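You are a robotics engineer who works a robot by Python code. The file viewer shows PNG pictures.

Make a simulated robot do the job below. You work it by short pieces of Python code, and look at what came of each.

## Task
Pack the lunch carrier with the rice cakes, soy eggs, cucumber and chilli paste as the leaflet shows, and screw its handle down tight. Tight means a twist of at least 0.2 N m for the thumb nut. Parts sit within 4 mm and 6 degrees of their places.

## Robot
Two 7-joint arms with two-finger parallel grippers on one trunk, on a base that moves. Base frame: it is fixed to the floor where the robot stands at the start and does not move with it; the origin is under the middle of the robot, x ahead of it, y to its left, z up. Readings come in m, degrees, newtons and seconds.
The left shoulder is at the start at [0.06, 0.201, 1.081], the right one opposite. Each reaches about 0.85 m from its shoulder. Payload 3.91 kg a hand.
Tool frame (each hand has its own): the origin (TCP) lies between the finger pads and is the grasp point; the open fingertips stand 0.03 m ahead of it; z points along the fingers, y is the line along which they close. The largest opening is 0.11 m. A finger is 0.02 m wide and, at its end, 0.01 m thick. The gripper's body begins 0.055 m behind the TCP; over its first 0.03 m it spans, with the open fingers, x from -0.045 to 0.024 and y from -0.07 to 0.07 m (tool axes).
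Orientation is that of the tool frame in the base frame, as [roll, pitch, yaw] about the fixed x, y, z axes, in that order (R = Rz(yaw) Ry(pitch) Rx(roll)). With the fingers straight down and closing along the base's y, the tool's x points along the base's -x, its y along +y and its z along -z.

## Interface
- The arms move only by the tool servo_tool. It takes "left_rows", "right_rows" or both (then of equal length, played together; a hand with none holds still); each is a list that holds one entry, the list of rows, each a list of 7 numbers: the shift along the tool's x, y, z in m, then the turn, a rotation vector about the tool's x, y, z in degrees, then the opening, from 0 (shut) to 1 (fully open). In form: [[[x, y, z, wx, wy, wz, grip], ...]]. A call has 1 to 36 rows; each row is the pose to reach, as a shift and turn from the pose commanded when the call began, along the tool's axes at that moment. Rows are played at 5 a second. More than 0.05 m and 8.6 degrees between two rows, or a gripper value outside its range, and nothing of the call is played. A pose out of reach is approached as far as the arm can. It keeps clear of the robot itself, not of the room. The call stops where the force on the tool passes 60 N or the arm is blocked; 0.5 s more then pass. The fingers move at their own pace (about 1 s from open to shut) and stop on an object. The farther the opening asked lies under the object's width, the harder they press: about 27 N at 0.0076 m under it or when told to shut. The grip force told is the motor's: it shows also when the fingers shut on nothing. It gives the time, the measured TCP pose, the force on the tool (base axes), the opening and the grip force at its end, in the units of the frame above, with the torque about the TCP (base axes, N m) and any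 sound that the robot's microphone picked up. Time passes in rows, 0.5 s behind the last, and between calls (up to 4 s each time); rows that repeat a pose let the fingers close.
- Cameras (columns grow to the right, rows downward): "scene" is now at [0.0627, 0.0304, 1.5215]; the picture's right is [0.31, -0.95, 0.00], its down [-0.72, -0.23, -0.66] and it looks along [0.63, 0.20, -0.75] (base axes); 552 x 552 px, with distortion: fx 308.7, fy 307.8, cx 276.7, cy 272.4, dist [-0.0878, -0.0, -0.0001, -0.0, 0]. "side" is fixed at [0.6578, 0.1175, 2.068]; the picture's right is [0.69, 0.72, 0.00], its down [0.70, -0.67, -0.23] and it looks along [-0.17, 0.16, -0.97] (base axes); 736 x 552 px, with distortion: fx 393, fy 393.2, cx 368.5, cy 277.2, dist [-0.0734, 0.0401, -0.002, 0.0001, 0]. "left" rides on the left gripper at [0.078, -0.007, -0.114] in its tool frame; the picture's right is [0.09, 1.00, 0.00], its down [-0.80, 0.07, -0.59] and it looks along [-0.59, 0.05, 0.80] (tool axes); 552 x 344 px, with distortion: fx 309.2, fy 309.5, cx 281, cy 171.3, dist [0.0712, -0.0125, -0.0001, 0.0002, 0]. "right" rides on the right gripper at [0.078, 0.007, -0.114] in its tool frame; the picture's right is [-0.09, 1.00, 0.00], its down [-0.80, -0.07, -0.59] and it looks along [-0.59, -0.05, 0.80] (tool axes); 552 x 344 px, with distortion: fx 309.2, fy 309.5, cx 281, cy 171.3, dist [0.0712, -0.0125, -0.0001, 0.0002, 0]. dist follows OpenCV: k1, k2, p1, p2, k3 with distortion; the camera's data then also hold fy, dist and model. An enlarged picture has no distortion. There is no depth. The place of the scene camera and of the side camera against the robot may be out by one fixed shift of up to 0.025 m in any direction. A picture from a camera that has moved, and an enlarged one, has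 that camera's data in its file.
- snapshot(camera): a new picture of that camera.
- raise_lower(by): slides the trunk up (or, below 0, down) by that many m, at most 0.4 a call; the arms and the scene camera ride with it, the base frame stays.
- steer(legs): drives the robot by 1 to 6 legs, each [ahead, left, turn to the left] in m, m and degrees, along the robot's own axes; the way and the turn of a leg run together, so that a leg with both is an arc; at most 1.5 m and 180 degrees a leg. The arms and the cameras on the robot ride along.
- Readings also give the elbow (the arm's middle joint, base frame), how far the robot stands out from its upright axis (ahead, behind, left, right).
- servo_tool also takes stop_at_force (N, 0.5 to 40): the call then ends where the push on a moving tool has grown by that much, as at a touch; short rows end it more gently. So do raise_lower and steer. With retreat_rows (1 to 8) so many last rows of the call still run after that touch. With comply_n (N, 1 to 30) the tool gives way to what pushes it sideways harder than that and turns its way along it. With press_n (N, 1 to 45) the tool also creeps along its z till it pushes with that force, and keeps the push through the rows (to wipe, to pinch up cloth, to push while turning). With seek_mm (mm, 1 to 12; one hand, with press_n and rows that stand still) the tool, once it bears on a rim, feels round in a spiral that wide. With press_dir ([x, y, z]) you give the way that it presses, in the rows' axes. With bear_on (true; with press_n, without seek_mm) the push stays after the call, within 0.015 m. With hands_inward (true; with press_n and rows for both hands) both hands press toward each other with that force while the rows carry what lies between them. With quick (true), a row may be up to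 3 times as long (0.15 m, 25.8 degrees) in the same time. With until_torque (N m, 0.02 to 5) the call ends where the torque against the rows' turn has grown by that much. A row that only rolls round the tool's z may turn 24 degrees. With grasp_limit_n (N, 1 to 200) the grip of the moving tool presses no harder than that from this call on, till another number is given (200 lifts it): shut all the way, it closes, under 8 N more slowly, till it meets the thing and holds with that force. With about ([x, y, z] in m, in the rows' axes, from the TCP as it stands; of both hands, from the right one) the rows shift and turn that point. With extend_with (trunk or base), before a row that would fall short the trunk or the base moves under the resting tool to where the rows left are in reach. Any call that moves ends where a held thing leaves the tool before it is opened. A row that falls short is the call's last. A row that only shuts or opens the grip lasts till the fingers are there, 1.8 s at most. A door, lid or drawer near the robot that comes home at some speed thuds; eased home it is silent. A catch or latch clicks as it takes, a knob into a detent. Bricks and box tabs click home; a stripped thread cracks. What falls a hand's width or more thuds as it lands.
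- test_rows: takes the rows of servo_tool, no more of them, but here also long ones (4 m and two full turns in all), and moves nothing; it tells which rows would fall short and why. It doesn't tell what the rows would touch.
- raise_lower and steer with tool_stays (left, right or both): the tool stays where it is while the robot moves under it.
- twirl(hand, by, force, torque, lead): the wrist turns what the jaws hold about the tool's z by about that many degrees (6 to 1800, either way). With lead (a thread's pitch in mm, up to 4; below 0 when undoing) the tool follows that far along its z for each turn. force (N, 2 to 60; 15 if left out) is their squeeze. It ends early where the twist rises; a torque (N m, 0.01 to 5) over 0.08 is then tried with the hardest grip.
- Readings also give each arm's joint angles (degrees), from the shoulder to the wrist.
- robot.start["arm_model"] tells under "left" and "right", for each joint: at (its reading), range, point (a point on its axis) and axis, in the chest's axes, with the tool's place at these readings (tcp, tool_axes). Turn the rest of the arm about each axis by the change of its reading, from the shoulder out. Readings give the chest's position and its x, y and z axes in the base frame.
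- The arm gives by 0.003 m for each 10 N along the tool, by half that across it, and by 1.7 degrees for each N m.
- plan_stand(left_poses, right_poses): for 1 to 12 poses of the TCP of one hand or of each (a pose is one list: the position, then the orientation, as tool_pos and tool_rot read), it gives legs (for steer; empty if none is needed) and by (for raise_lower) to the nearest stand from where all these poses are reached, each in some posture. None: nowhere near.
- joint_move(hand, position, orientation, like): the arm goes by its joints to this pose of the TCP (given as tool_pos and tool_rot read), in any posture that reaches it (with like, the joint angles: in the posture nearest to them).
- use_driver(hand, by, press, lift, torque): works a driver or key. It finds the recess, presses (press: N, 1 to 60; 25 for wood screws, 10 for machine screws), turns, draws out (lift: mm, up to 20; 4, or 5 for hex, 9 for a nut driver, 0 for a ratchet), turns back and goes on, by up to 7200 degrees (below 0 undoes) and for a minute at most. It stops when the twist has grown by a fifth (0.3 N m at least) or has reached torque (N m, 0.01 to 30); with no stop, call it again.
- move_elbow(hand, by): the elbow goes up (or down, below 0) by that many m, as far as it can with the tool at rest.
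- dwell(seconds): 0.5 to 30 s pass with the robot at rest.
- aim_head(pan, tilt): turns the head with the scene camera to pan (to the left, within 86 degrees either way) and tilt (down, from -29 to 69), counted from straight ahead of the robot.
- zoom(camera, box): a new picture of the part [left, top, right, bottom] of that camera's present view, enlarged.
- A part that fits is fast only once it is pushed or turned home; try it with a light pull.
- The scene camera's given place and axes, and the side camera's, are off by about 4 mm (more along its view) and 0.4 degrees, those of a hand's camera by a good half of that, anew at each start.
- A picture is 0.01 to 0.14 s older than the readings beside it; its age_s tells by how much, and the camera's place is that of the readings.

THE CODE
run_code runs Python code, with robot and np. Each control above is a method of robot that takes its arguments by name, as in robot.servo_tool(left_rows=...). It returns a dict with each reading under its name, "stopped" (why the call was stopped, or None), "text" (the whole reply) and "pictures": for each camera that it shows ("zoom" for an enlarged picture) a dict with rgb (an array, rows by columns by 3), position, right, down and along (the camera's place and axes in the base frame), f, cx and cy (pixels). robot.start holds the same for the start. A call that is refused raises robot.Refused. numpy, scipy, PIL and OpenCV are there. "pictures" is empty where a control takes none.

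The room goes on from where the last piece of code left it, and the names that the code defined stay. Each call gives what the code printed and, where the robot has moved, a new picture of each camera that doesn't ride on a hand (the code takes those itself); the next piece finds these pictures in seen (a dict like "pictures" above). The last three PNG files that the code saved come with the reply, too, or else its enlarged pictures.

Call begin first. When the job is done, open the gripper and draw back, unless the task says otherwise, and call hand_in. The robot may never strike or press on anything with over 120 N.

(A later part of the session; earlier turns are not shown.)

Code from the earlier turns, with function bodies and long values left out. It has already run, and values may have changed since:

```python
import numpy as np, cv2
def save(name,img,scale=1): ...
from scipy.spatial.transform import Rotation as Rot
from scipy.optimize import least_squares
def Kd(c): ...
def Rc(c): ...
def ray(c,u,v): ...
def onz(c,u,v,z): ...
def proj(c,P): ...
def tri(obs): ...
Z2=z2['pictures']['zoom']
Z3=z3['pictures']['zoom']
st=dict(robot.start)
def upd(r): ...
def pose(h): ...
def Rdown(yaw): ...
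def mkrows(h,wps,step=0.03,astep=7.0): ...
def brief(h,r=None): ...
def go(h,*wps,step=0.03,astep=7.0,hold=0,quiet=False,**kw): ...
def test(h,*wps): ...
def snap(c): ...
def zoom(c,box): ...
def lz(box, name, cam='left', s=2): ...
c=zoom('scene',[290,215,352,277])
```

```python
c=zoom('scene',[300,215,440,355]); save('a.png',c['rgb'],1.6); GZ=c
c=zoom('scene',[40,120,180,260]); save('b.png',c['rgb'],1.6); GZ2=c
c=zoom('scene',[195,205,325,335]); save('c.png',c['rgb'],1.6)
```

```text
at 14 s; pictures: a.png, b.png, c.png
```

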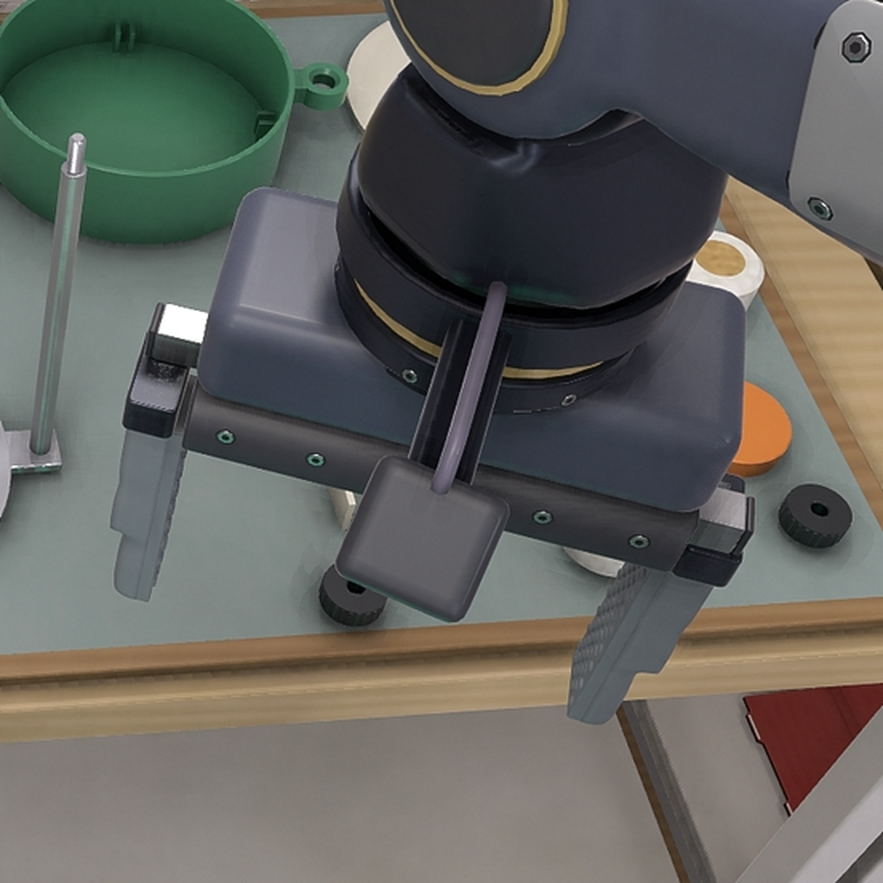

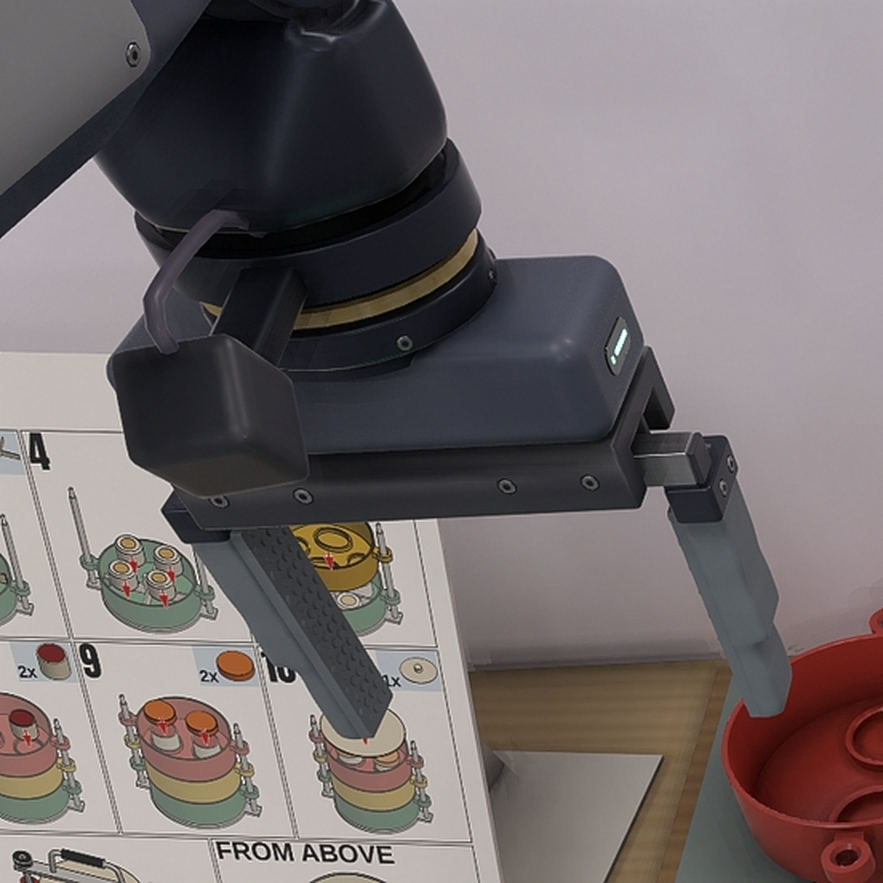

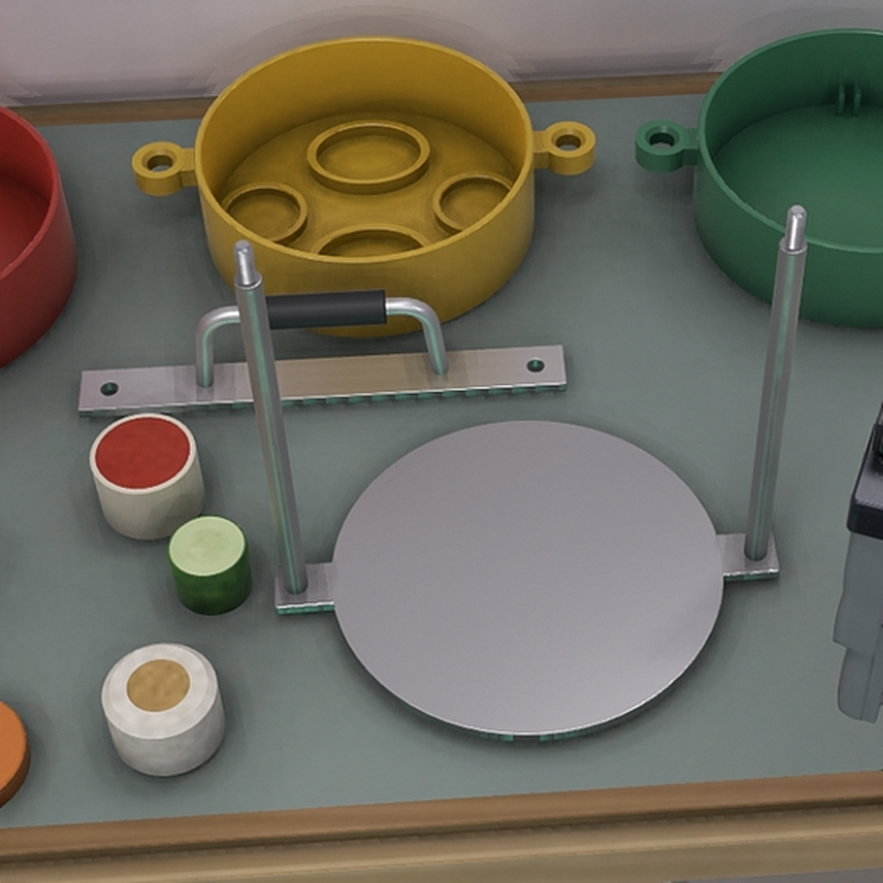

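```python
from scipy import ndimage as ndi
TH=23.0
def rect(c,P,size=0.1,res=0.00025,yaw=None):
    # top view of plane z=P[2]; up = table 'ahead', right = table right
    yaw=TH if yaw is None else yaw
    n=int(round(size/res)); a=(np.arange(n)-(n-1)/2)*res
    ex=np.array([np.cos(np.radians(yaw)),np.sin(np.radians(yaw)),0]); ey=np.array([-ex[1],ex[0],0])
    G=np.array(P)[None,None]-a[:,None,None]*ex-a[None,:,None]*ey
    uv=proj(c,G.reshape(-1,3)).reshape(n,n,2).astype(np.float32)
    img=cv2.remap(np.ascontiguousarray(c['rgb']),uv[...,0],uv[...,1],cv2.INTER_CUBIC)
    back=lambda u,v: np.array(P)-(v-(n-1)/2)*res*ex-(u-(n-1)/2)*res*ey
    return img,back
def samp(c,P):
    uv=proj(c,P.reshape(-1,3)); im=c['rgb'].astype(np.float32)
    out=np.stack([ndi.map_coordinates(im[...,k],[uv[:,1],uv[:,0]],order=1,mode='nearest') for k in range(3)],-1)
    return out.reshape(P.shape[:-1]+(3,))
def circ(c,P,r0,dr=0.003,angs=None,it=3,w=None,fixr=False,sig=2.0):
    P=np.array(P,float); r=r0
    A=np.radians(np.arange(0,360,4) if angs is None else np.array(angs))
    D=np.stack([np.cos(A),np.sin(A),0*A],-1)
    for k in range(it):
        rr=np.arange(r-dr,r+dr,0.0001)
        v=samp(c,P+D[:,None]*rr[None,:,None])
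        g=ndi.gaussian_filter1d(v,sig,axis=1,order=1,mode='nearest')
        g=np.linalg.norm(g,axis=-1) if w is None else g@np.array(w,float)
        i=g.argmax(1); pts=P+D*rr[i][:,None]
        f=lambda x: np.hypot(pts[:,0]-x[0],pts[:,1]-x[1])-(r0 if fixr else x[2])
        s=least_squares(f,[P[0],P[1],r],loss='cauchy',f_scale=0.0003)
        P[:2]=s.x[:2]; r=r0 if fixr else s.x[2]; dr=max(dr*0.6,0.001)
    return P,r,float(np.median(np.abs(s.fun))),float(np.mean(np.abs(s.fun)<0.0005))
def zoomat(cam,c0,P,size):
    uv=proj(c0,P)[0]; d=(np.array(P)-c0['position'])@c0['along']
    H,W=c0['rgb'].shape[:2]
    hh=max(size/2*c0['f']/d,H/12); hw=hh*W/H
    hh=min(hh,H/2);hw=min(hw,W/2)
    u=np.clip(uv[0],hw,W-hw); v=np.clip(uv[1],hh,H-hh)
    return zoom(cam,[round(u-hw),round(v-hh),round(u+hw),round(v+hh)])
def blob(c,P,r0,size=0.06):
    img,back=rect(c,P,size,0.0005); lab=cv2.cvtColor(img,cv2.COLOR_RGB2LAB).astype(np.float32)
    lab=cv2.GaussianBlur(lab,(0,0),1)
    g=[ (cv2.Sobel(lab[...,k],cv2.CV_32F,1,0),cv2.Sobel(lab[...,k],cv2.CV_32F,0,1)) for k in range(3)]
    R=r0/0.0005; m=int(R+3); yy,xx=np.mgrid[-m:m+1,-m:m+1]; rr=np.hypot(xx,yy)+1e-6; ring=np.exp(-(rr-R)**2/2).astype(np.float32)
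    sc=0
    for k,wk in zip(range(3),(0.3,1,1)):
        sc=sc+wk*np.abs(cv2.filter2D(g[k][0],-1,(ring*xx/rr).astype(np.float32))+cv2.filter2D(g[k][1],-1,(ring*yy/rr).astype(np.float32)))
    sc[:m]=0;sc[-m:]=0;sc[:,:m]=0;sc[:,-m:]=0
    v,u=np.unravel_index(sc.argmax(),sc.shape); return back(u,v)
F0={'riceA':(Z2,263,80,0.93,0.0105),'riceB':(Z2,190,240,0.93,0.0105),'riceC':(Z3,213,237,0.93,0.0105),'riceD':(Z3,294,382,0.93,0.0105),
'eggA':(Z2,316,116,0.917,0.0115),'eggB':(Z2,289,179,0.917,0.0115),'cucA':(Z2,237,120,0.93,0.013),'cucB':(Z2,244,278,0.93,0.013),
'capA':(Z2,212,179,0.912,0.0215),'capB':(Z3,233,329,0.912,0.0215),'cupA':(Z2,292,271,0.93,0.0165),'cupB':(Z3,329,317,0.93,0.0165)}
side0=snap('side'); OBS=[]; FP={}; FR={}; tiles=[]
for k,(c,u,v,z,r0) in F0.items():
    P=onz(c,u,v,z); cz=zoomat('side',side0,P,0.1)
    P,r,e,fr=circ(cz,P,r0,0.002); FP[k]=P; FR[k]=r; print(k,P,round(r,4),round(e,5),fr)
    OBS.append(('side',None,cz,k,proj(cz,P)[0])); tiles.append(rect(cz,P,0.06)[0])
save('a.png',np.vstack([np.hstack(tiles[i:i+4]) for i in (0,4,8)]))
```

```text
riceA [0.3327 0.4591 0.93  ] 0.0109 9e-05 1.0
riceB [0.4048 0.2892 0.93  ] 0.0108 0.0 1.0
riceC [ 0.5766 -0.1163  0.93  ] 0.0109 1e-05 1.0
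riceD [ 0.7221 -0.1455  0.93  ] 0.0109 0.0 1.0
eggA [0.3954 0.4759 0.917 ] 0.0129 1e-05 1.0
eggB [0.4245 0.4073 0.917 ] 0.0129 1e-05 1.0
cucA [0.3454 0.4105 0.93  ] 0.0137 1e-05 1.0
cucB [0.4706 0.3007 0.93  ] 0.0137 1e-05 1.0
capA [0.3698 0.3519 0.912 ] 0.0234 9e-05 1.0
capB [ 0.6496 -0.1599  0.912 ] 0.0235 5e-05 0.9888888888888889
cupA [0.4984 0.3407 0.93  ] 0.0178 1e-05 1.0
cupB [ 0.7032 -0.0844  0.93  ] 0.0178 1e-05 1.0
at 14 s; pictures: a.png
```

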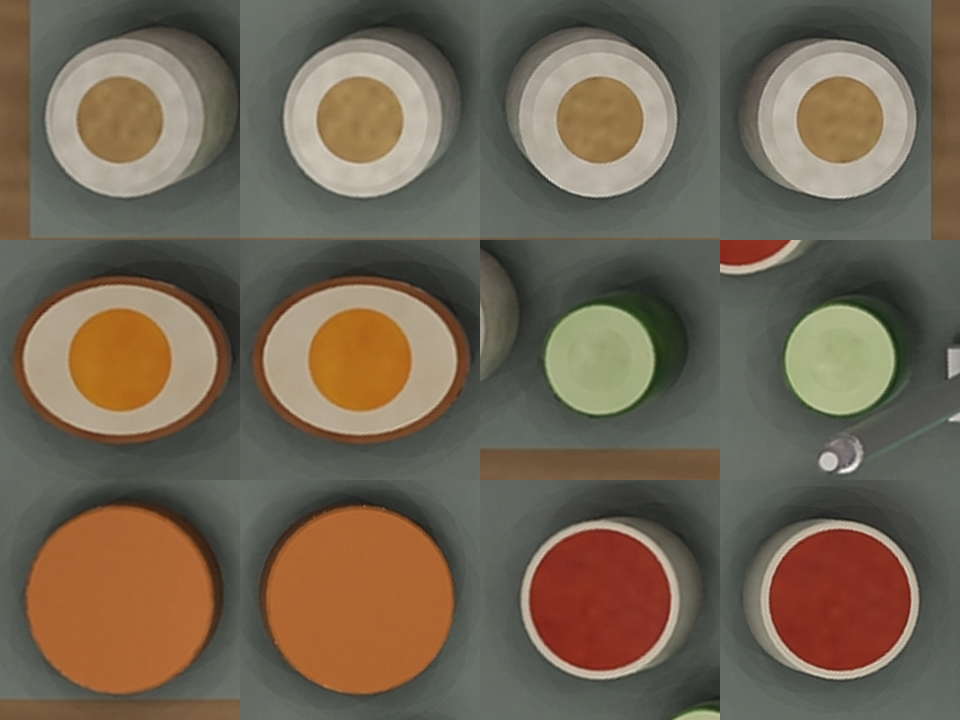

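```python
def dirv(yaw): return np.array([np.cos(np.radians(yaw)),np.sin(np.radians(yaw)),0])
def observe(h):
    c0=snap(h); tp=pose(h); n=0; out=[]
    for k,P in FP.items():
        if k.startswith('cap'): continue
        if (P-c0['position'])@c0['along']<0.05: continue
        u,v=proj(c0,P)[0]
        if not(25<u<527 and 15<v<200): continue
        cz=zoomat(h,c0,P,0.07)
        try:
            P1=blob(cz,P,FR[k],size=2*FR[k]+0.03); P1,r,e,fr=circ(cz,P1,FR[k],0.002)
        except Exception as ex: print(k,ex); continue
        ok=fr>0.9 and abs(r/FR[k]-1)<0.12
        out.append('%s%s d=(%.1f,%.1f) r%.1f'%(k,'' if ok else '[x]',*(1000*(P1-P)[:2]),r*1000))
        if ok: OBS.append((h,tp,cz,k,proj(cz,P1)[0]))
    print('; '.join(out)); return c0
CL=np.array([0.41,0.37,0])
ims=[]
for yaw,z,off in [(23,1.13,0.05),(-30,1.12,0.05),(-85,1.13,0.05),(-30,1.2,0.08),(70,1.12,0.05),(115,1.13,0.05)]:
    p=CL-off*dirv(yaw)+[0,0,z]
    t=test('left',(p,Rdown(yaw)))
    if 'every row' not in t: print(t); continue
    go('left',(p,Rdown(yaw)),hold=2); ims.append(observe('left')['rgb'][::-1,::-1])
save('a.png',np.vstack([np.hstack(ims[i:i+2]) for i in range(0,len(ims)-1,2)]))
```

```text
left p [0.3634 0.3487 1.1291] yaw 23.0 z [-0.004  0.004 -1.   ] F [0.3, -0.1, -0.7] T [-0.02, 0.0, 0.01] gap 0.1101 gf 0.0 stop None 
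riceA d=(8.2,-2.9) r10.5; riceB d=(5.7,3.4) r10.5; eggA d=(7.2,-3.0) r12.5; eggB d=(6.4,-0.8) r12.5; cucA d=(5.1,-1.6) r13.0; cucB d=(-0.9,4.1) r13.0; cupA d=(2.3,1.5) r17.1
left p [0.3662 0.3938 1.1207] yaw -30.4 z [ 0.006 -0.004 -1.   ] F [-0.6, -0.4, 0.2] T [0.03, 0.0, 0.0] gap 0.1101 gf 0.2 stop None 
riceB d=(5.7,7.0) r10.5; eggA d=(7.0,0.5) r12.5; eggB d=(6.4,2.4) r12.5; cucB d=(-0.8,9.9) r13.0; cupA d=(2.7,5.4) r17.2
left p [0.4083 0.4192 1.1289] yaw -84.8 z [ 0.002  0.002 -1.   ] F [-0.1, -0.1, 0.5] T [0.02, 0.03, 0.02] gap 0.1101 gf 0.0 stop None 
riceB d=(11.6,9.3) r10.5; eggB d=(11.6,4.1) r12.5; cucA d=(12.3,7.9) r13.0; cucB d=(6.8,13.3) r13.0; cupA d=(8.5,7.7) r17.2
left p [0.3409 0.4114 1.2023] yaw -30.0 z [-0.002  0.001 -1.   ] F [0.1, -0.3, -1.1] T [-0.02, 0.02, -0.02] gap 0.1101 gf 0.1 stop None 
riceB d=(6.0,7.6) r10.6; eggA d=(7.2,2.3) r12.6; eggB d=(6.8,3.8) r12.6; cucA d=(4.4,6.2) r13.2; cucB d=(0.2,10.4) r13.2; cupA d=(3.6,6.4) r17.3
left p [0.3929 0.3225 1.1197] yaw 69.8 z [-0.005  0.002 -1.   ] F [-0.3, 0.4, 0.6] T [0.04, 0.01, 0.02] gap 0.1101 gf 0.0 stop None 
riceA d=(10.2,-6.1) r10.5; eggA d=(8.8,-5.5) r12.5; eggB d=(8.2,-3.6) r12.5; cucA d=(8.5,-6.1) r13.0; cucB d=(2.8,-0.7) r13.0; cupA d=(4.9,-2.0) r17.2
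left p [0.4291 0.3256 1.1297] yaw 115.5 z [-0.002  0.001 -1.   ] F [0.4, -0.7, 0.2] T [0.02, 0.04, 0.0] gap 0.1101 gf 0.0 stop None 
riceA d=(13.1,-7.6) r10.5; riceB d=(10.6,-1.9) r10.5; eggA d=(10.9,-7.2) r12.5; eggB d=(10.2,-5.3) r12.5; cucA d=(12.9,-7.2) r13.0
at 27 s; pictures: scene, side, a.png
```

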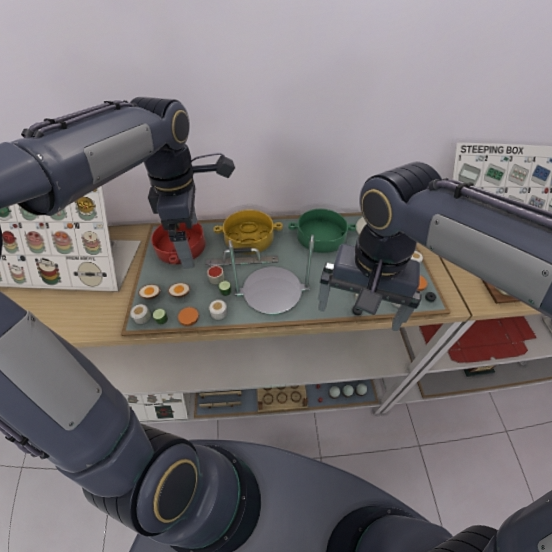

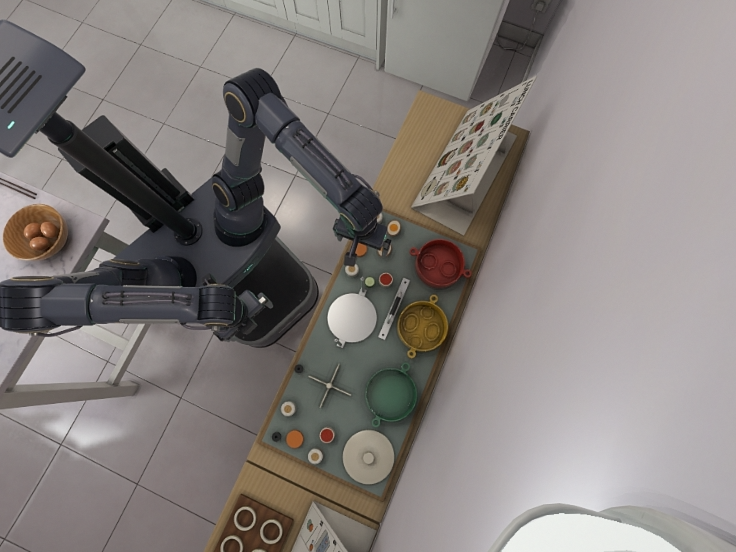

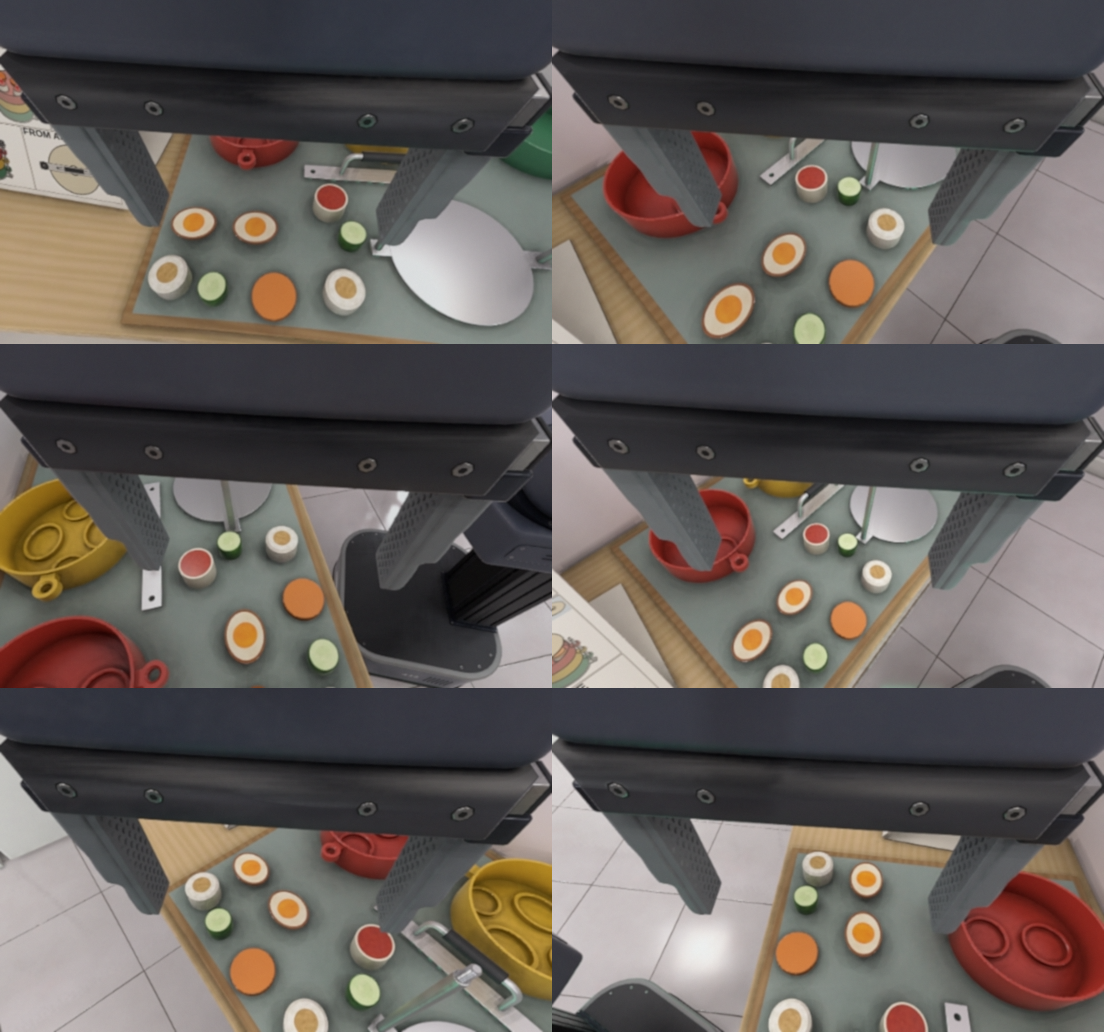

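```python
go('left',([0.30,0.45,1.2],Rdown(23)))
CR=np.array([0.655,-0.11,0]); ims=[]
go('right',([0.42,-0.05,1.16],Rdown(10)))
for C,yaw,z,off in [(CR,23,1.12,0.05),(CR,-30,1.10,0.05),(CR,-85,1.12,0.05),(CR,23,1.2,0.09),(CR,70,1.10,0.05),(CR,120,1.12,0.05),(np.array([0.45,0.29,0]),90,1.18,0.1),(np.array([0.45,0.29,0]),50,1.16,0.08)]:
    p=C-off*dirv(yaw)+[0,0,z]
    t=test('right',(p,Rdown(yaw)))
    if 'every row' not in t: print(t); continue
    if C is not CR and pose('right')[0][2]<1.15: go('right',(pose('right')[0]+[0,0,0.06],))
    go('right',(p,Rdown(yaw)),hold=2); ims.append(observe('right')['rgb'][::-1,::-1])
save('a.png',np.vstack([np.hstack(ims[i:i+2]) for i in range(0,len(ims)-1,2)]))
```

```text
left p [0.3009 0.452  1.1992] yaw 22.5 z [ 0.005  0.002 -1.   ] F [-0.1, 1.2, -0.9] T [0.0, 0.0, -0.01] gap 0.1101 gf 0.0 stop None 
right p [ 0.4196 -0.0501  1.1605] yaw 10.1 z [ 0.002  0.    -1.   ] F [-0.6, -0.1, 0.3] T [0.01, -0.01, 0.0] gap 0.1101 gf 0.0 stop None 
right p [ 0.6083 -0.1296  1.121 ] yaw 22.7 z [-0.001  0.002 -1.   ] F [0.2, 0.0, 0.2] T [0.02, -0.02, -0.02] gap 0.1101 gf 0.1 stop None 
riceD d=(7.5,-2.9) r10.5; cupB d=(8.3,-4.9) r17.2
right p [ 0.6117 -0.0857  1.1009] yaw -29.7 z [-0.    -0.004 -1.   ] F [-0.4, 0.1, 0.1] T [-0.01, 0.01, 0.01] gap 0.1101 gf 0.1 stop None 
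riceC d=(10.2,-1.3) r10.5; riceD d=(4.3,-0.9) r10.5; cupB d=(5.3,-3.1) r17.1
right p [ 0.6489 -0.059   1.1192] yaw -85.1 z [ 0.007  0.004 -1.   ] F [0.2, -0.5, 0.5] T [-0.01, 0.03, 0.0] gap 0.1101 gf 0.0 stop None 
riceC d=(14.0,0.8) r10.5; riceD d=(8.4,1.3) r10.5; cupB d=(9.5,-0.9) r17.1
right p [ 0.5734 -0.1446  1.1997] yaw 23.3 z [-0.005  0.002 -1.   ] F [-0.5, 0.4, -0.3] T [-0.01, 0.0, 0.03] gap 0.1101 gf 0.1 stop None 
riceC d=(11.5,-4.8) r10.6; riceD d=(7.3,-4.9) r10.6; cupB d=(8.1,-6.6) r17.3
right p [ 0.6384 -0.1583  1.1009] yaw 69.7 z [-0.006 -0.005 -1.   ] F [0.2, 0.1, 0.5] T [0.0, 0.04, 0.01] gap 0.1101 gf 0.1 stop None 
riceC d=(14.2,-5.3) r10.4; riceD d=(8.4,-4.9) r10.5; cupB d=(9.5,-7.2) r17.1
right hand would fall short: row 1 (row 1: joint 4 at its end (1 is at the shoulder); short by 0.015 m and 14.0 degrees; the last pose is in reach with the trunk moved by 0.05 m; with extend_with the robot looks for a place from which the rows are in reach)
right p [ 0.6381 -0.1581  1.1611] yaw 69.6 z [-0.006 -0.005 -1.   ] F [0.4, -0.6, -0.1] T [0.02, 0.01, 0.0] gap 0.1101 gf 0.0 stop None 
right p [0.4487 0.1901 1.1799] yaw 90.2 z [ 0.002  0.005 -1.   ] F [0.9, 0.1, -0.2] T [0.0, -0.01, -0.01] gap 0.1101 gf 0.1 stop None 
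riceB d=(13.8,-3.6) r10.6; eggB d=(14.4,-5.4) r12.6; cucA d=(15.7,-10.1) r13.1; cucB[x] d=(10.4,-6.0) r13.0; cupA[x] d=(11.8,-5.0) r17.4
right p [0.3988 0.2278 1.1589] yaw 50.1 z [ 0.002 -0.006 -1.   ] F [0.6, -0.3, 0.5] T [-0.02, 0.02, 0.02] gap 0.1101 gf 0.1 stop None 
riceA[x] d=(-11.8,5.3) r11.5; riceB d=(10.4,-2.6) r10.6; eggA[x] d=(12.9,-7.5) r12.5; eggB d=(11.8,-5.6) r12.6; cucA[x] d=(-5.2,-10.2) r14.3; cucB d=(5.3,-4.5) r13.1; cupA d=(8.1,-4.8) r17.3
at 52 s; pictures: scene, side, a.png
```

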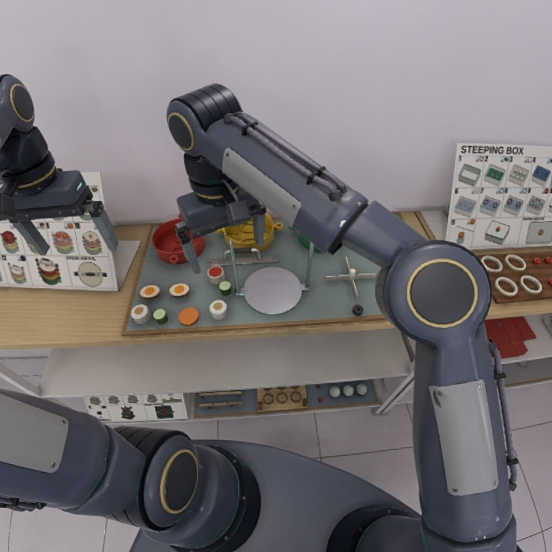

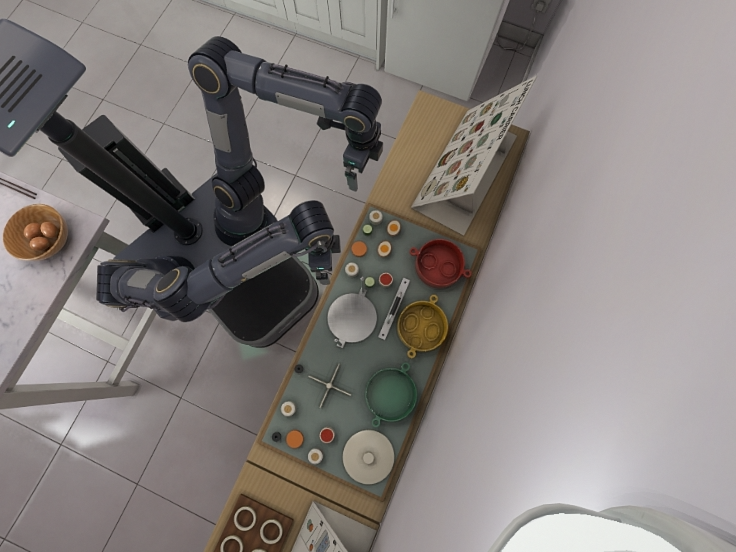

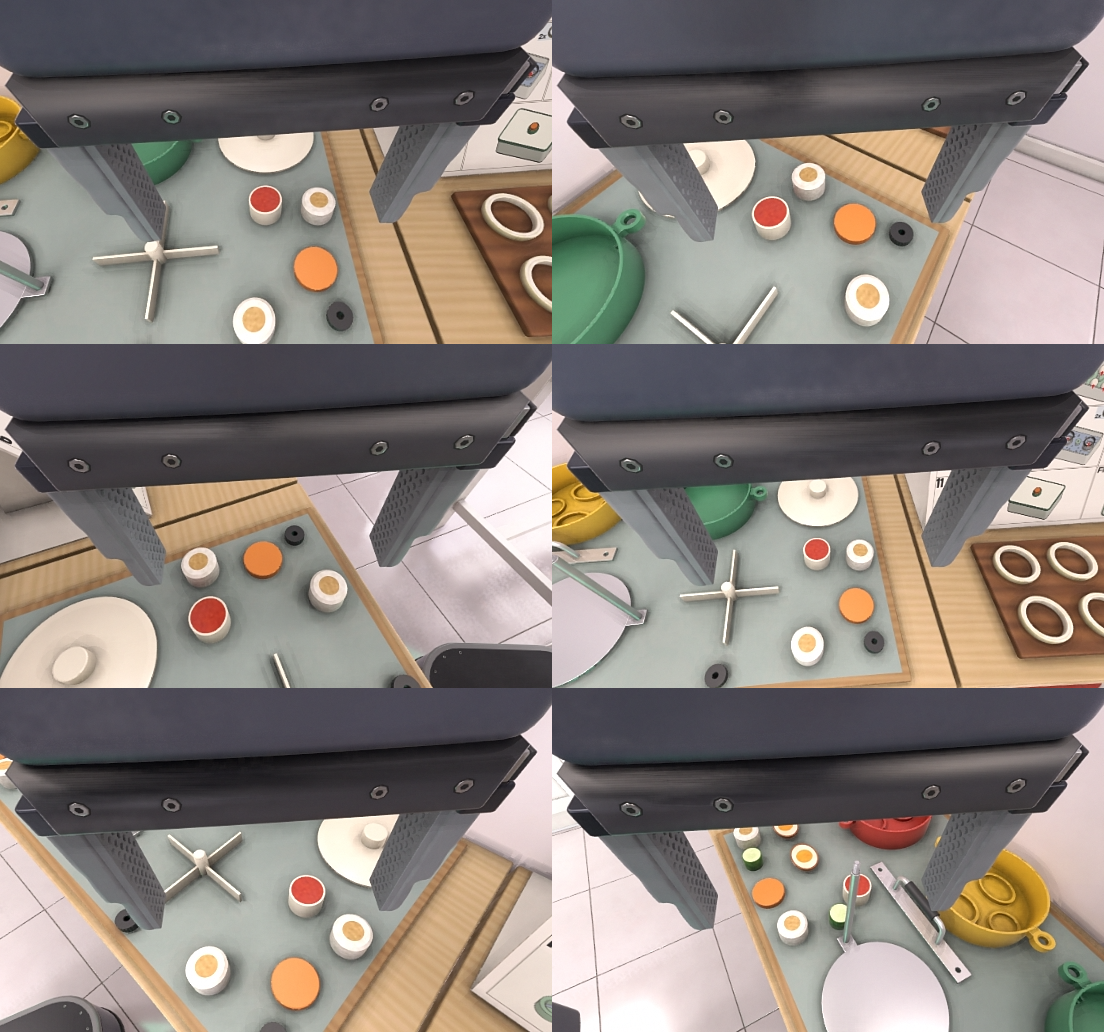

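```python
go('right',([0.33,-0.2,1.2],Rdown(23)))
sc0=snap('scene')
def fix(c,cam,x=None):
    x=CAL[cam] if x is None else x
    d=dict(c); R=Rc(c); U,_,Vt=np.linalg.svd(R); R=U@Vt
    d['position']=np.array(c['position'])+R@x[:3]; R=R@Rot.from_rotvec(x[3:6]).as_matrix()
    d['right'],d['down'],d['along']=R[:,0],R[:,1],R[:,2]; return d
names=[k for k in FP if not k.startswith('cap')]
def solve(cams):
    obs=[o for o in OBS if o[3] in names and o[0] in cams]
    def res(x):
        out=[]
        for cam,tp,c,k,uv in obs:
            i=cams.index(cam); cc=fix(c,cam,x[6*i:6*i+6]); P=x[6*len(cams)+3*names.index(k):][:3]
            w=ray(cc,*uv); v=P-cc['position']; e=(v-w*(v@w))@Rc(cc); out+= [e[0]*1000,e[1]*1000]
        for i,cam in enumerate(cams):
            s=(0.02,0.01) if cam in('side','scene') else (0.003,0.005)
            out+=list(0.3*x[6*i:6*i+3]/s[0])+list(0.3*x[6*i+3:6*i+6]/s[1])
        Z={k:x[6*len(cams)+3*j+2] for j,k in enumerate(names)}
        out+=[3000*(Z[a]-Z[b]) for a,b in[('riceA','riceB'),('riceB','riceC'),('riceC','riceD'),('eggA','eggB'),('cucA','cucB'),('cupA','cupB')]]
        return np.array(out)
    x0=np.concatenate([np.zeros(6*len(cams))]+[FP[k] for k in names])
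    s=least_squares(res,x0,loss='soft_l1',f_scale=0.5,x_scale=0.001)
    return s,obs
cams=['left','right','side']
s,obs=solve(cams)
CAL={c:s.x[6*i:6*i+6] for i,c in enumerate(cams)}
for c in cams: print(c,CAL[c][:3]*1000,np.degrees(CAL[c][3:]))
PT={k:s.x[18+3*j:][:3] for j,k in enumerate(names)}
for k in names: print(k,PT[k])
e=s.fun[:2*len(obs)].reshape(-1,2)
for c in cams: print(c,'rms',np.sqrt((e[[o[0]==c for o in obs]]**2).mean()))
for o,ee in zip(obs,e):
    if np.abs(ee).max()>0.5: print(o[0],o[3],ee)
for o in obs[10::7]:
    p,Q=o[1]; print(o[0],Q.inv().apply(o[2]['position']-p),Q.inv().apply(o[2]['along']),Q.inv().apply(o[2]['right']))
```

```text
right p [ 0.329  -0.2013  1.198 ] yaw 23.2 z [ 0.002  0.005 -1.   ] F [-0.3, -0.5, 0.0] T [0.01, -0.04, -0.02] gap 0.1101 gf 0.1 stop None 
left [-0.2682 -2.5361 -0.9716] [-0.4177 -0.1938  0.009 ]
right [-1.6811 -1.7682 -2.533 ] [-0.0361  0.4729 -0.1557]
side [8.2418 9.4025 1.6081] [-0.0391 -0.0069  0.0353]
riceA [0.3429 0.461  0.9172]
riceB [0.4153 0.2898 0.9172]
riceC [ 0.5882 -0.1191  0.9172]
riceD [ 0.7349 -0.1485  0.9172]
eggA [0.4063 0.4772 0.9062]
eggB [0.4358 0.4083 0.9062]
cucA [0.3539 0.4136 0.9111]
cucB [0.4808 0.3024 0.9111]
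cupA [0.5099 0.3418 0.9173]
cupB [ 0.7158 -0.0868  0.9173]
left rms 0.44203453639010365
right rms 0.449850114851478
side rms 0.08841239478019186
left riceB [0.7789 0.3652]
left eggA [0.6421 0.6902]
left eggB [0.7456 0.6211]
left cucB [0.9447 0.1124]
left cupA [0.782  0.1781]
left cucA [0.0268 0.5368]
left eggA [ 0.4369 -0.7561]
left riceA [-0.9681 -0.1761]
left riceB [-1.0779  0.1832]
left eggA [-0.714 -0.015]
left eggB [-1.1194  0.2623]
left cucA [-1.1207  0.0075]
right riceD [-0.5784 -0.8771]
right cupB [-0.6577 -0.7829]
right riceC [1.0438 0.6512]
right riceD [0.9934 0.6485]
right cupB [0.947  0.7956]
right riceC [-0.6588 -0.0712]
right riceD [-0.5753 -0.1933]
right riceB [0.691  0.2005]
left [ 0.0761 -0.0068 -0.1132] [-0.5934  0.0532  0.8032] [ 0.0872  0.9963 -0.0015]
left [ 0.0778 -0.0066 -0.1143] [-0.5926  0.0541  0.8038] [ 0.0891  0.9959 -0.0013]
left [ 0.0785 -0.007  -0.1146] [-0.5913  0.0507  0.8049] [0.0869 0.9963 0.001 ]
left [ 0.0784 -0.0071 -0.1136] [-0.5914  0.0527  0.8047] [ 0.0885  0.9961 -0.0002]
left [ 0.0773 -0.0053 -0.1137] [-0.5925  0.0529  0.8039] [ 0.0881  0.9961 -0.0006]
right [ 0.0772  0.0065 -0.1151] [-0.5925 -0.0499  0.804 ] [-0.0851  0.9963 -0.0009]
right [ 0.0768  0.0052 -0.115 ] [-0.5918 -0.0527  0.8044] [-0.0893  0.996  -0.0003]
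right [ 0.0794  0.0065 -0.1147] [-0.592  -0.052   0.8042] [-0.0853  0.9963  0.0016]
at 56 s; pictures: scene, side
```

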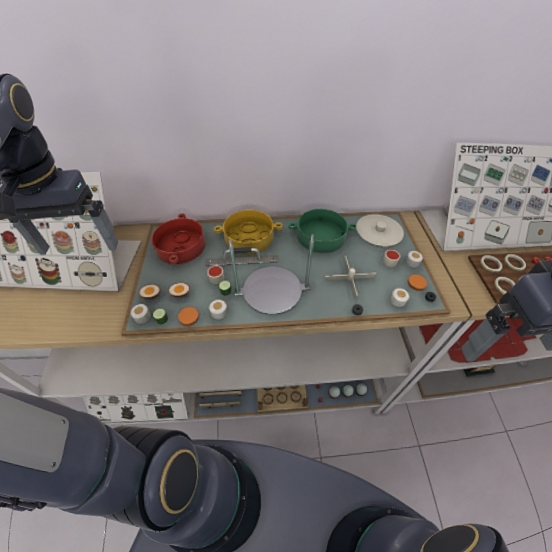

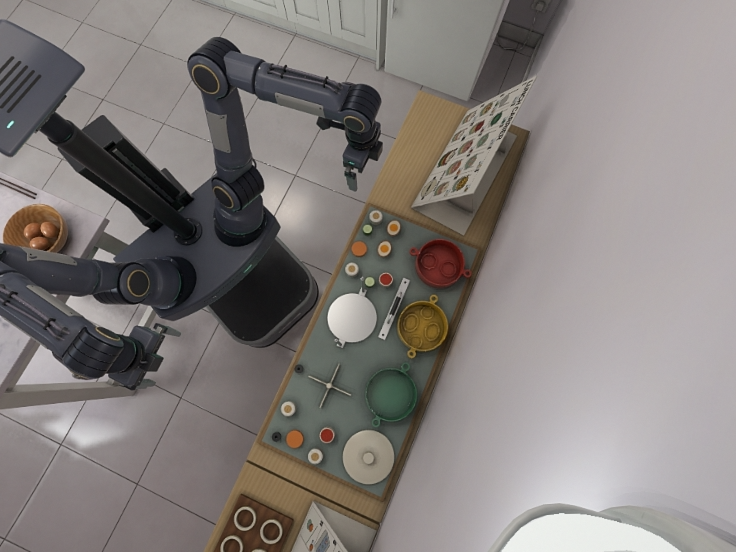

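```python
sc0=snap('scene'); print(sc0['position'],sc0['along'],st['chest position'])
for k in names:
    cz=zoomat('scene',sc0,PT[k],0.1)
    P1=blob(cz,PT[k],FR[k],size=2*FR[k]+0.05); P1,r,e,fr=circ(cz,P1,FR[k],0.002)
    print(k,1000*(P1-PT[k]),round(r,4),fr,cz['position'])
    if fr>0.85: OBS.append(('scene',None,cz,k,proj(cz,P1)[0]))
cams=['left','right','side','scene']
s,obs=solve(cams)
CAL={c:s.x[6*i:6*i+6] for i,c in enumerate(cams)}
for c in cams: print(c,CAL[c][:3]*1000,np.degrees(CAL[c][3:]))
PT={k:s.x[24+3*j:][:3] for j,k in enumerate(names)}
for k in names: print(k,PT[k])
e=s.fun[:2*len(obs)].reshape(-1,2)
for c in cams: print(c,'rms',np.sqrt((e[[o[0]==c for o in obs]]**2).mean()))
# noise test
log=[]
for i in range(8):
    d=0.01*(1 if i%2==0 else -1)
    r=upd(robot.servo_tool(right_rows=[[[d,0,0,0,0,0,1]]*3])); c=snap('right')
    log.append([*st['right_tool_pos'],*c['position'],*pose('right')[1].apply([0,0,1])[:2],*c['along'][:2]])
log=np.array(log); print(log[::2]); print(log[1::2])
```

```text
[0.0606 0.0297 1.5196] [ 0.6118  0.1989 -0.7656] [0.0004, -0.0004, 1.0819]
riceA [-12.4105  -2.3774   0.    ] 0.011 1.0 [0.0606 0.0297 1.5196]
riceB [-14.0135  -3.7432   0.    ] 0.011 1.0 [0.0606 0.0297 1.5196]
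riceC [-17.6579  -5.7524   0.    ] 0.011 1.0 [0.0606 0.0297 1.5196]
riceD [-18.1074  -7.215    0.    ] 0.0109 1.0 [0.0606 0.0297 1.5196]
eggA [-12.0365  -3.3779   0.    ] 0.013 1.0 [0.0606 0.0297 1.5196]
eggB [-12.7312  -3.6756   0.    ] 0.013 1.0 [0.0606 0.0297 1.5196]
cucA [-12.9775  -2.9645   0.    ] 0.0138 1.0 [0.0606 0.0297 1.5196]
cucB [-13.9888  -4.4128   0.    ] 0.0138 1.0 [0.0606 0.0297 1.5196]
cupA [-13.5792  -4.8526   0.    ] 0.0179 1.0 [0.0606 0.0297 1.5196]
cupB [-17.5346  -7.0238   0.    ] 0.0179 1.0 [0.0606 0.0297 1.5196]
left [-0.2789 -2.523  -1.0352] [-0.4201 -0.2011  0.0426]
right [-1.7132 -1.7682 -2.5349] [-0.0342  0.4722 -0.1307]
side [ 8.5323 10.3333  1.533 ] [ 0.0043 -0.0207  0.0474]
scene [  4.0731 -10.4568  11.0177] [ 0.1207 -0.3243 -0.416 ]
riceA [0.3429 0.4611 0.9172]
riceB [0.4153 0.2898 0.9172]
riceC [ 0.5882 -0.1191  0.9172]
riceD [ 0.7348 -0.1485  0.9172]
eggA [0.4064 0.4772 0.9063]
eggB [0.4358 0.4083 0.9063]
cucA [0.3539 0.4137 0.9111]
cucB [0.4807 0.3023 0.9111]
cupA [0.5099 0.3418 0.9172]
cupB [ 0.7158 -0.0869  0.9172]
left rms 0.44462643485165526
right rms 0.4513350088631605
side rms 0.07336771814270397
scene rms 0.06811253138730376
[[ 0.3205 -0.2048  1.1973  0.2451 -0.2291  1.3116  0.0034  0.0053  0.5677  0.1877]
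 [ 0.3192 -0.2053  1.1992  0.2456 -0.2286  1.3126  0.0034  0.0053  0.5674  0.1875]
 [ 0.3181 -0.2042  1.1992  0.2456 -0.2293  1.3139  0.0034  0.0053  0.5687  0.188 ]
 [ 0.3183 -0.2045  1.1986  0.2457 -0.229   1.3137  0.0034  0.0053  0.5684  0.1874]]
[[ 0.3278 -0.2011  1.1984  0.255  -0.2248  1.3116  0.0018  0.0046  0.5677  0.1882]
 [ 0.3281 -0.2017  1.1986  0.2551 -0.2246  1.3119  0.0018  0.0046  0.5667  0.1872]
 [ 0.3287 -0.201   1.199   0.2547 -0.2246  1.3131  0.0018  0.0046  0.5679  0.1878]
 [ 0.3294 -0.2009  1.1979  0.2548 -0.2245  1.3133  0.0018  0.0046  0.5672  0.1863]]
at 62 s; pictures: scene, side, 162_zoom.png, 163_zoom.png, 164_zoom.png
```

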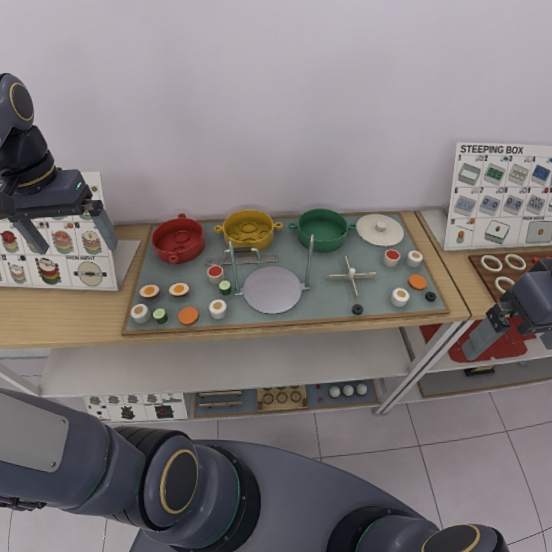

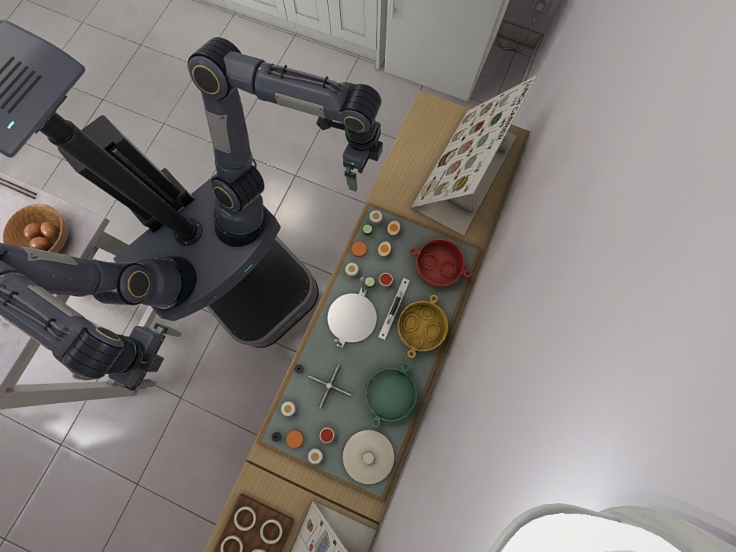

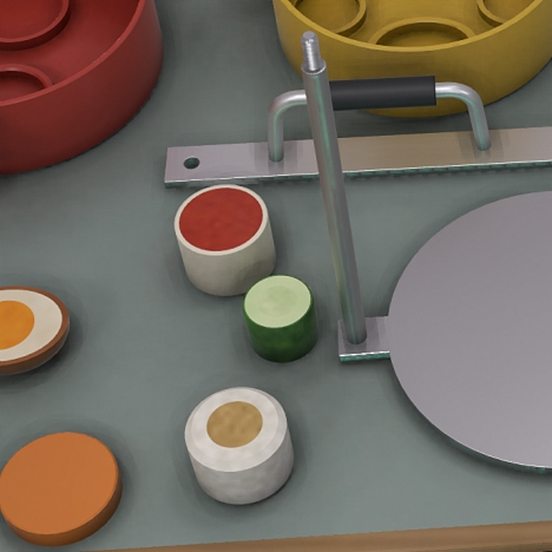

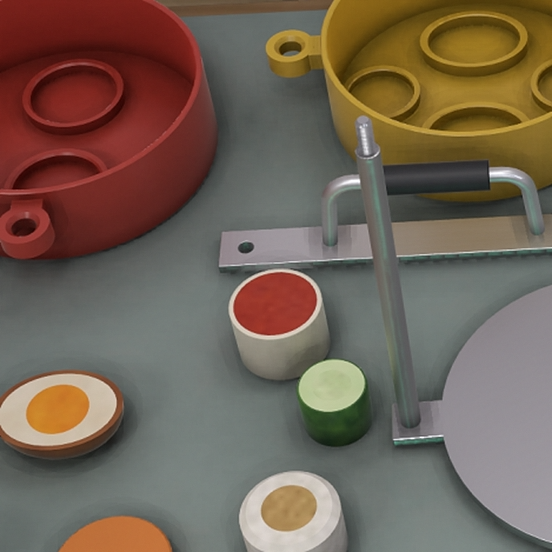

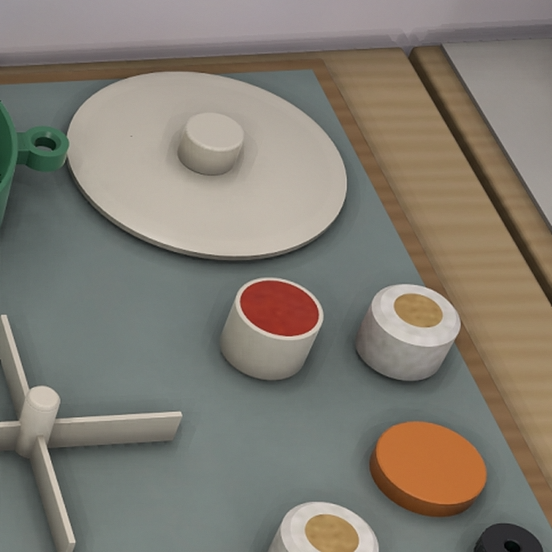

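```python
EA=dirv(TH); EB=dirv(TH+90); EZ=np.array([0,0,1.])
def T(a,b,z): return a*EA+b*EB+z*EZ
def Ti(P): P=np.array(P); return np.array([P@EA,P@EB,P[2]])
SCENE_REF={k:np.array(sc0[k]) for k in('position','right','down','along')}
sideC=fix(side0,'side'); sceneC=fix(sc0,'scene')
def zs(P,size=0.1): return fix(zoomat('side',side0,P,size),'side')
def zc(P,size=0.1):
    c=zoomat('scene',sceneC,P,size); c=dict(c); c.update(SCENE_REF); return fix(c,'scene')
def circ3(cs,P,r,dr=0.002,angs=None,w=None,n=3,**kw):
    P=np.array(P,float)
    for i in range(n):
        o=[];q=[]
        for j,c in enumerate(cs):
            P1,r1,e,fr=circ(c,P,r,dr,angs=None if angs is None else angs[j],w=w,**kw); o.append((c,*proj(c,P1)[0])); q.append((round(r1,4),round(fr,2)))
        P,er=tri(o); r=q[0][0]
    return P,q,round(er[0]*1000,2)
def tv(c,P,size,res=0.00025,grid=0.01):
    img,back=rect(c,P,size,res); img=img.copy(); n=img.shape[0]; a0,b0,_=Ti(P)
    if grid:
      for a in np.arange(np.ceil((a0-size/2)/grid),(a0+size/2)/grid)*grid:
        v=int(round((n-1)/2-(a-a0)/res)); cv2.line(img,(0,v),(8,v),(255,255,0),1); cv2.putText(img,'%d'%round(a*1000),(10,v+3),0,0.3,(255,255,0),1)
      for b in np.arange(np.ceil((b0-size/2)/grid),(b0+size/2)/grid)*grid:
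        u=int(round((n-1)/2-(b-b0)/res)); cv2.line(img,(u,0),(u,8),(255,255,0),1); cv2.putText(img,'%d'%round(b*1000),(u-8,18),0,0.3,(255,255,0),1)
    return img
for k in names: print(k,Ti(PT[k]))
Z2c=fix(Z2,'side');Z3c=fix(Z3,'side')
G={'green':(Z3c,522,193,0.93),'yellow':(Z2c,406,414,0.93),'red':(Z2c,458,219,0.93),'frame':(Z2c,190,389,0.89),'lid':(Z3c,454,383,0.895),'cross':(Z3c,338,165,0.915),'handle':(Z2c,318,360,0.89)}
VW={}
for k,(c,u,v,z) in G.items():
    P=onz(c,u,v,z); VW[k]=(P,zs(P,0.24),zc(P,0.24)); print(k,Ti(P))
save('a.png',np.vstack([np.hstack([tv(VW[k][i],VW[k][0],0.22,0.0004,0.02) for i in(1,2)]) for k in('green','yellow')]))
save('b.png',np.vstack([np.hstack([tv(VW[k][i],VW[k][0],0.22,0.0004,0.02) for i in(1,2)]) for k in('red','frame')]))
save('c.png',np.vstack([np.hstack([tv(VW[k][i],VW[k][0],0.22,0.0004,0.02) for i in(1,2)]) for k in('cross','handle')]))
```

```text
riceA [0.4958 0.2905 0.9172]
riceB [0.4955 0.1045 0.9172]
riceC [ 0.4949 -0.3394  0.9172]
riceD [ 0.6184 -0.4238  0.9172]
eggA [0.5606 0.2805 0.9063]
eggB [0.5607 0.2055 0.9063]
cucA [0.4874 0.2425 0.9111]
cucB [0.5607 0.0905 0.9111]
cupA [0.6029 0.1154 0.9172]
cupB [ 0.6249 -0.3596  0.9172]
green [ 0.7456 -0.1874  0.93  ]
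yellow [0.7565 0.0262 0.93  ]
red [0.7332 0.2263 0.93  ]
frame [ 0.5541 -0.029   0.89  ]
lid [ 0.755  -0.3708  0.895 ]
cross [ 0.5751 -0.2338  0.915 ]
handle [0.6596 0.048  0.89  ]
at 62 s; pictures: a.png, b.png, c.png
```

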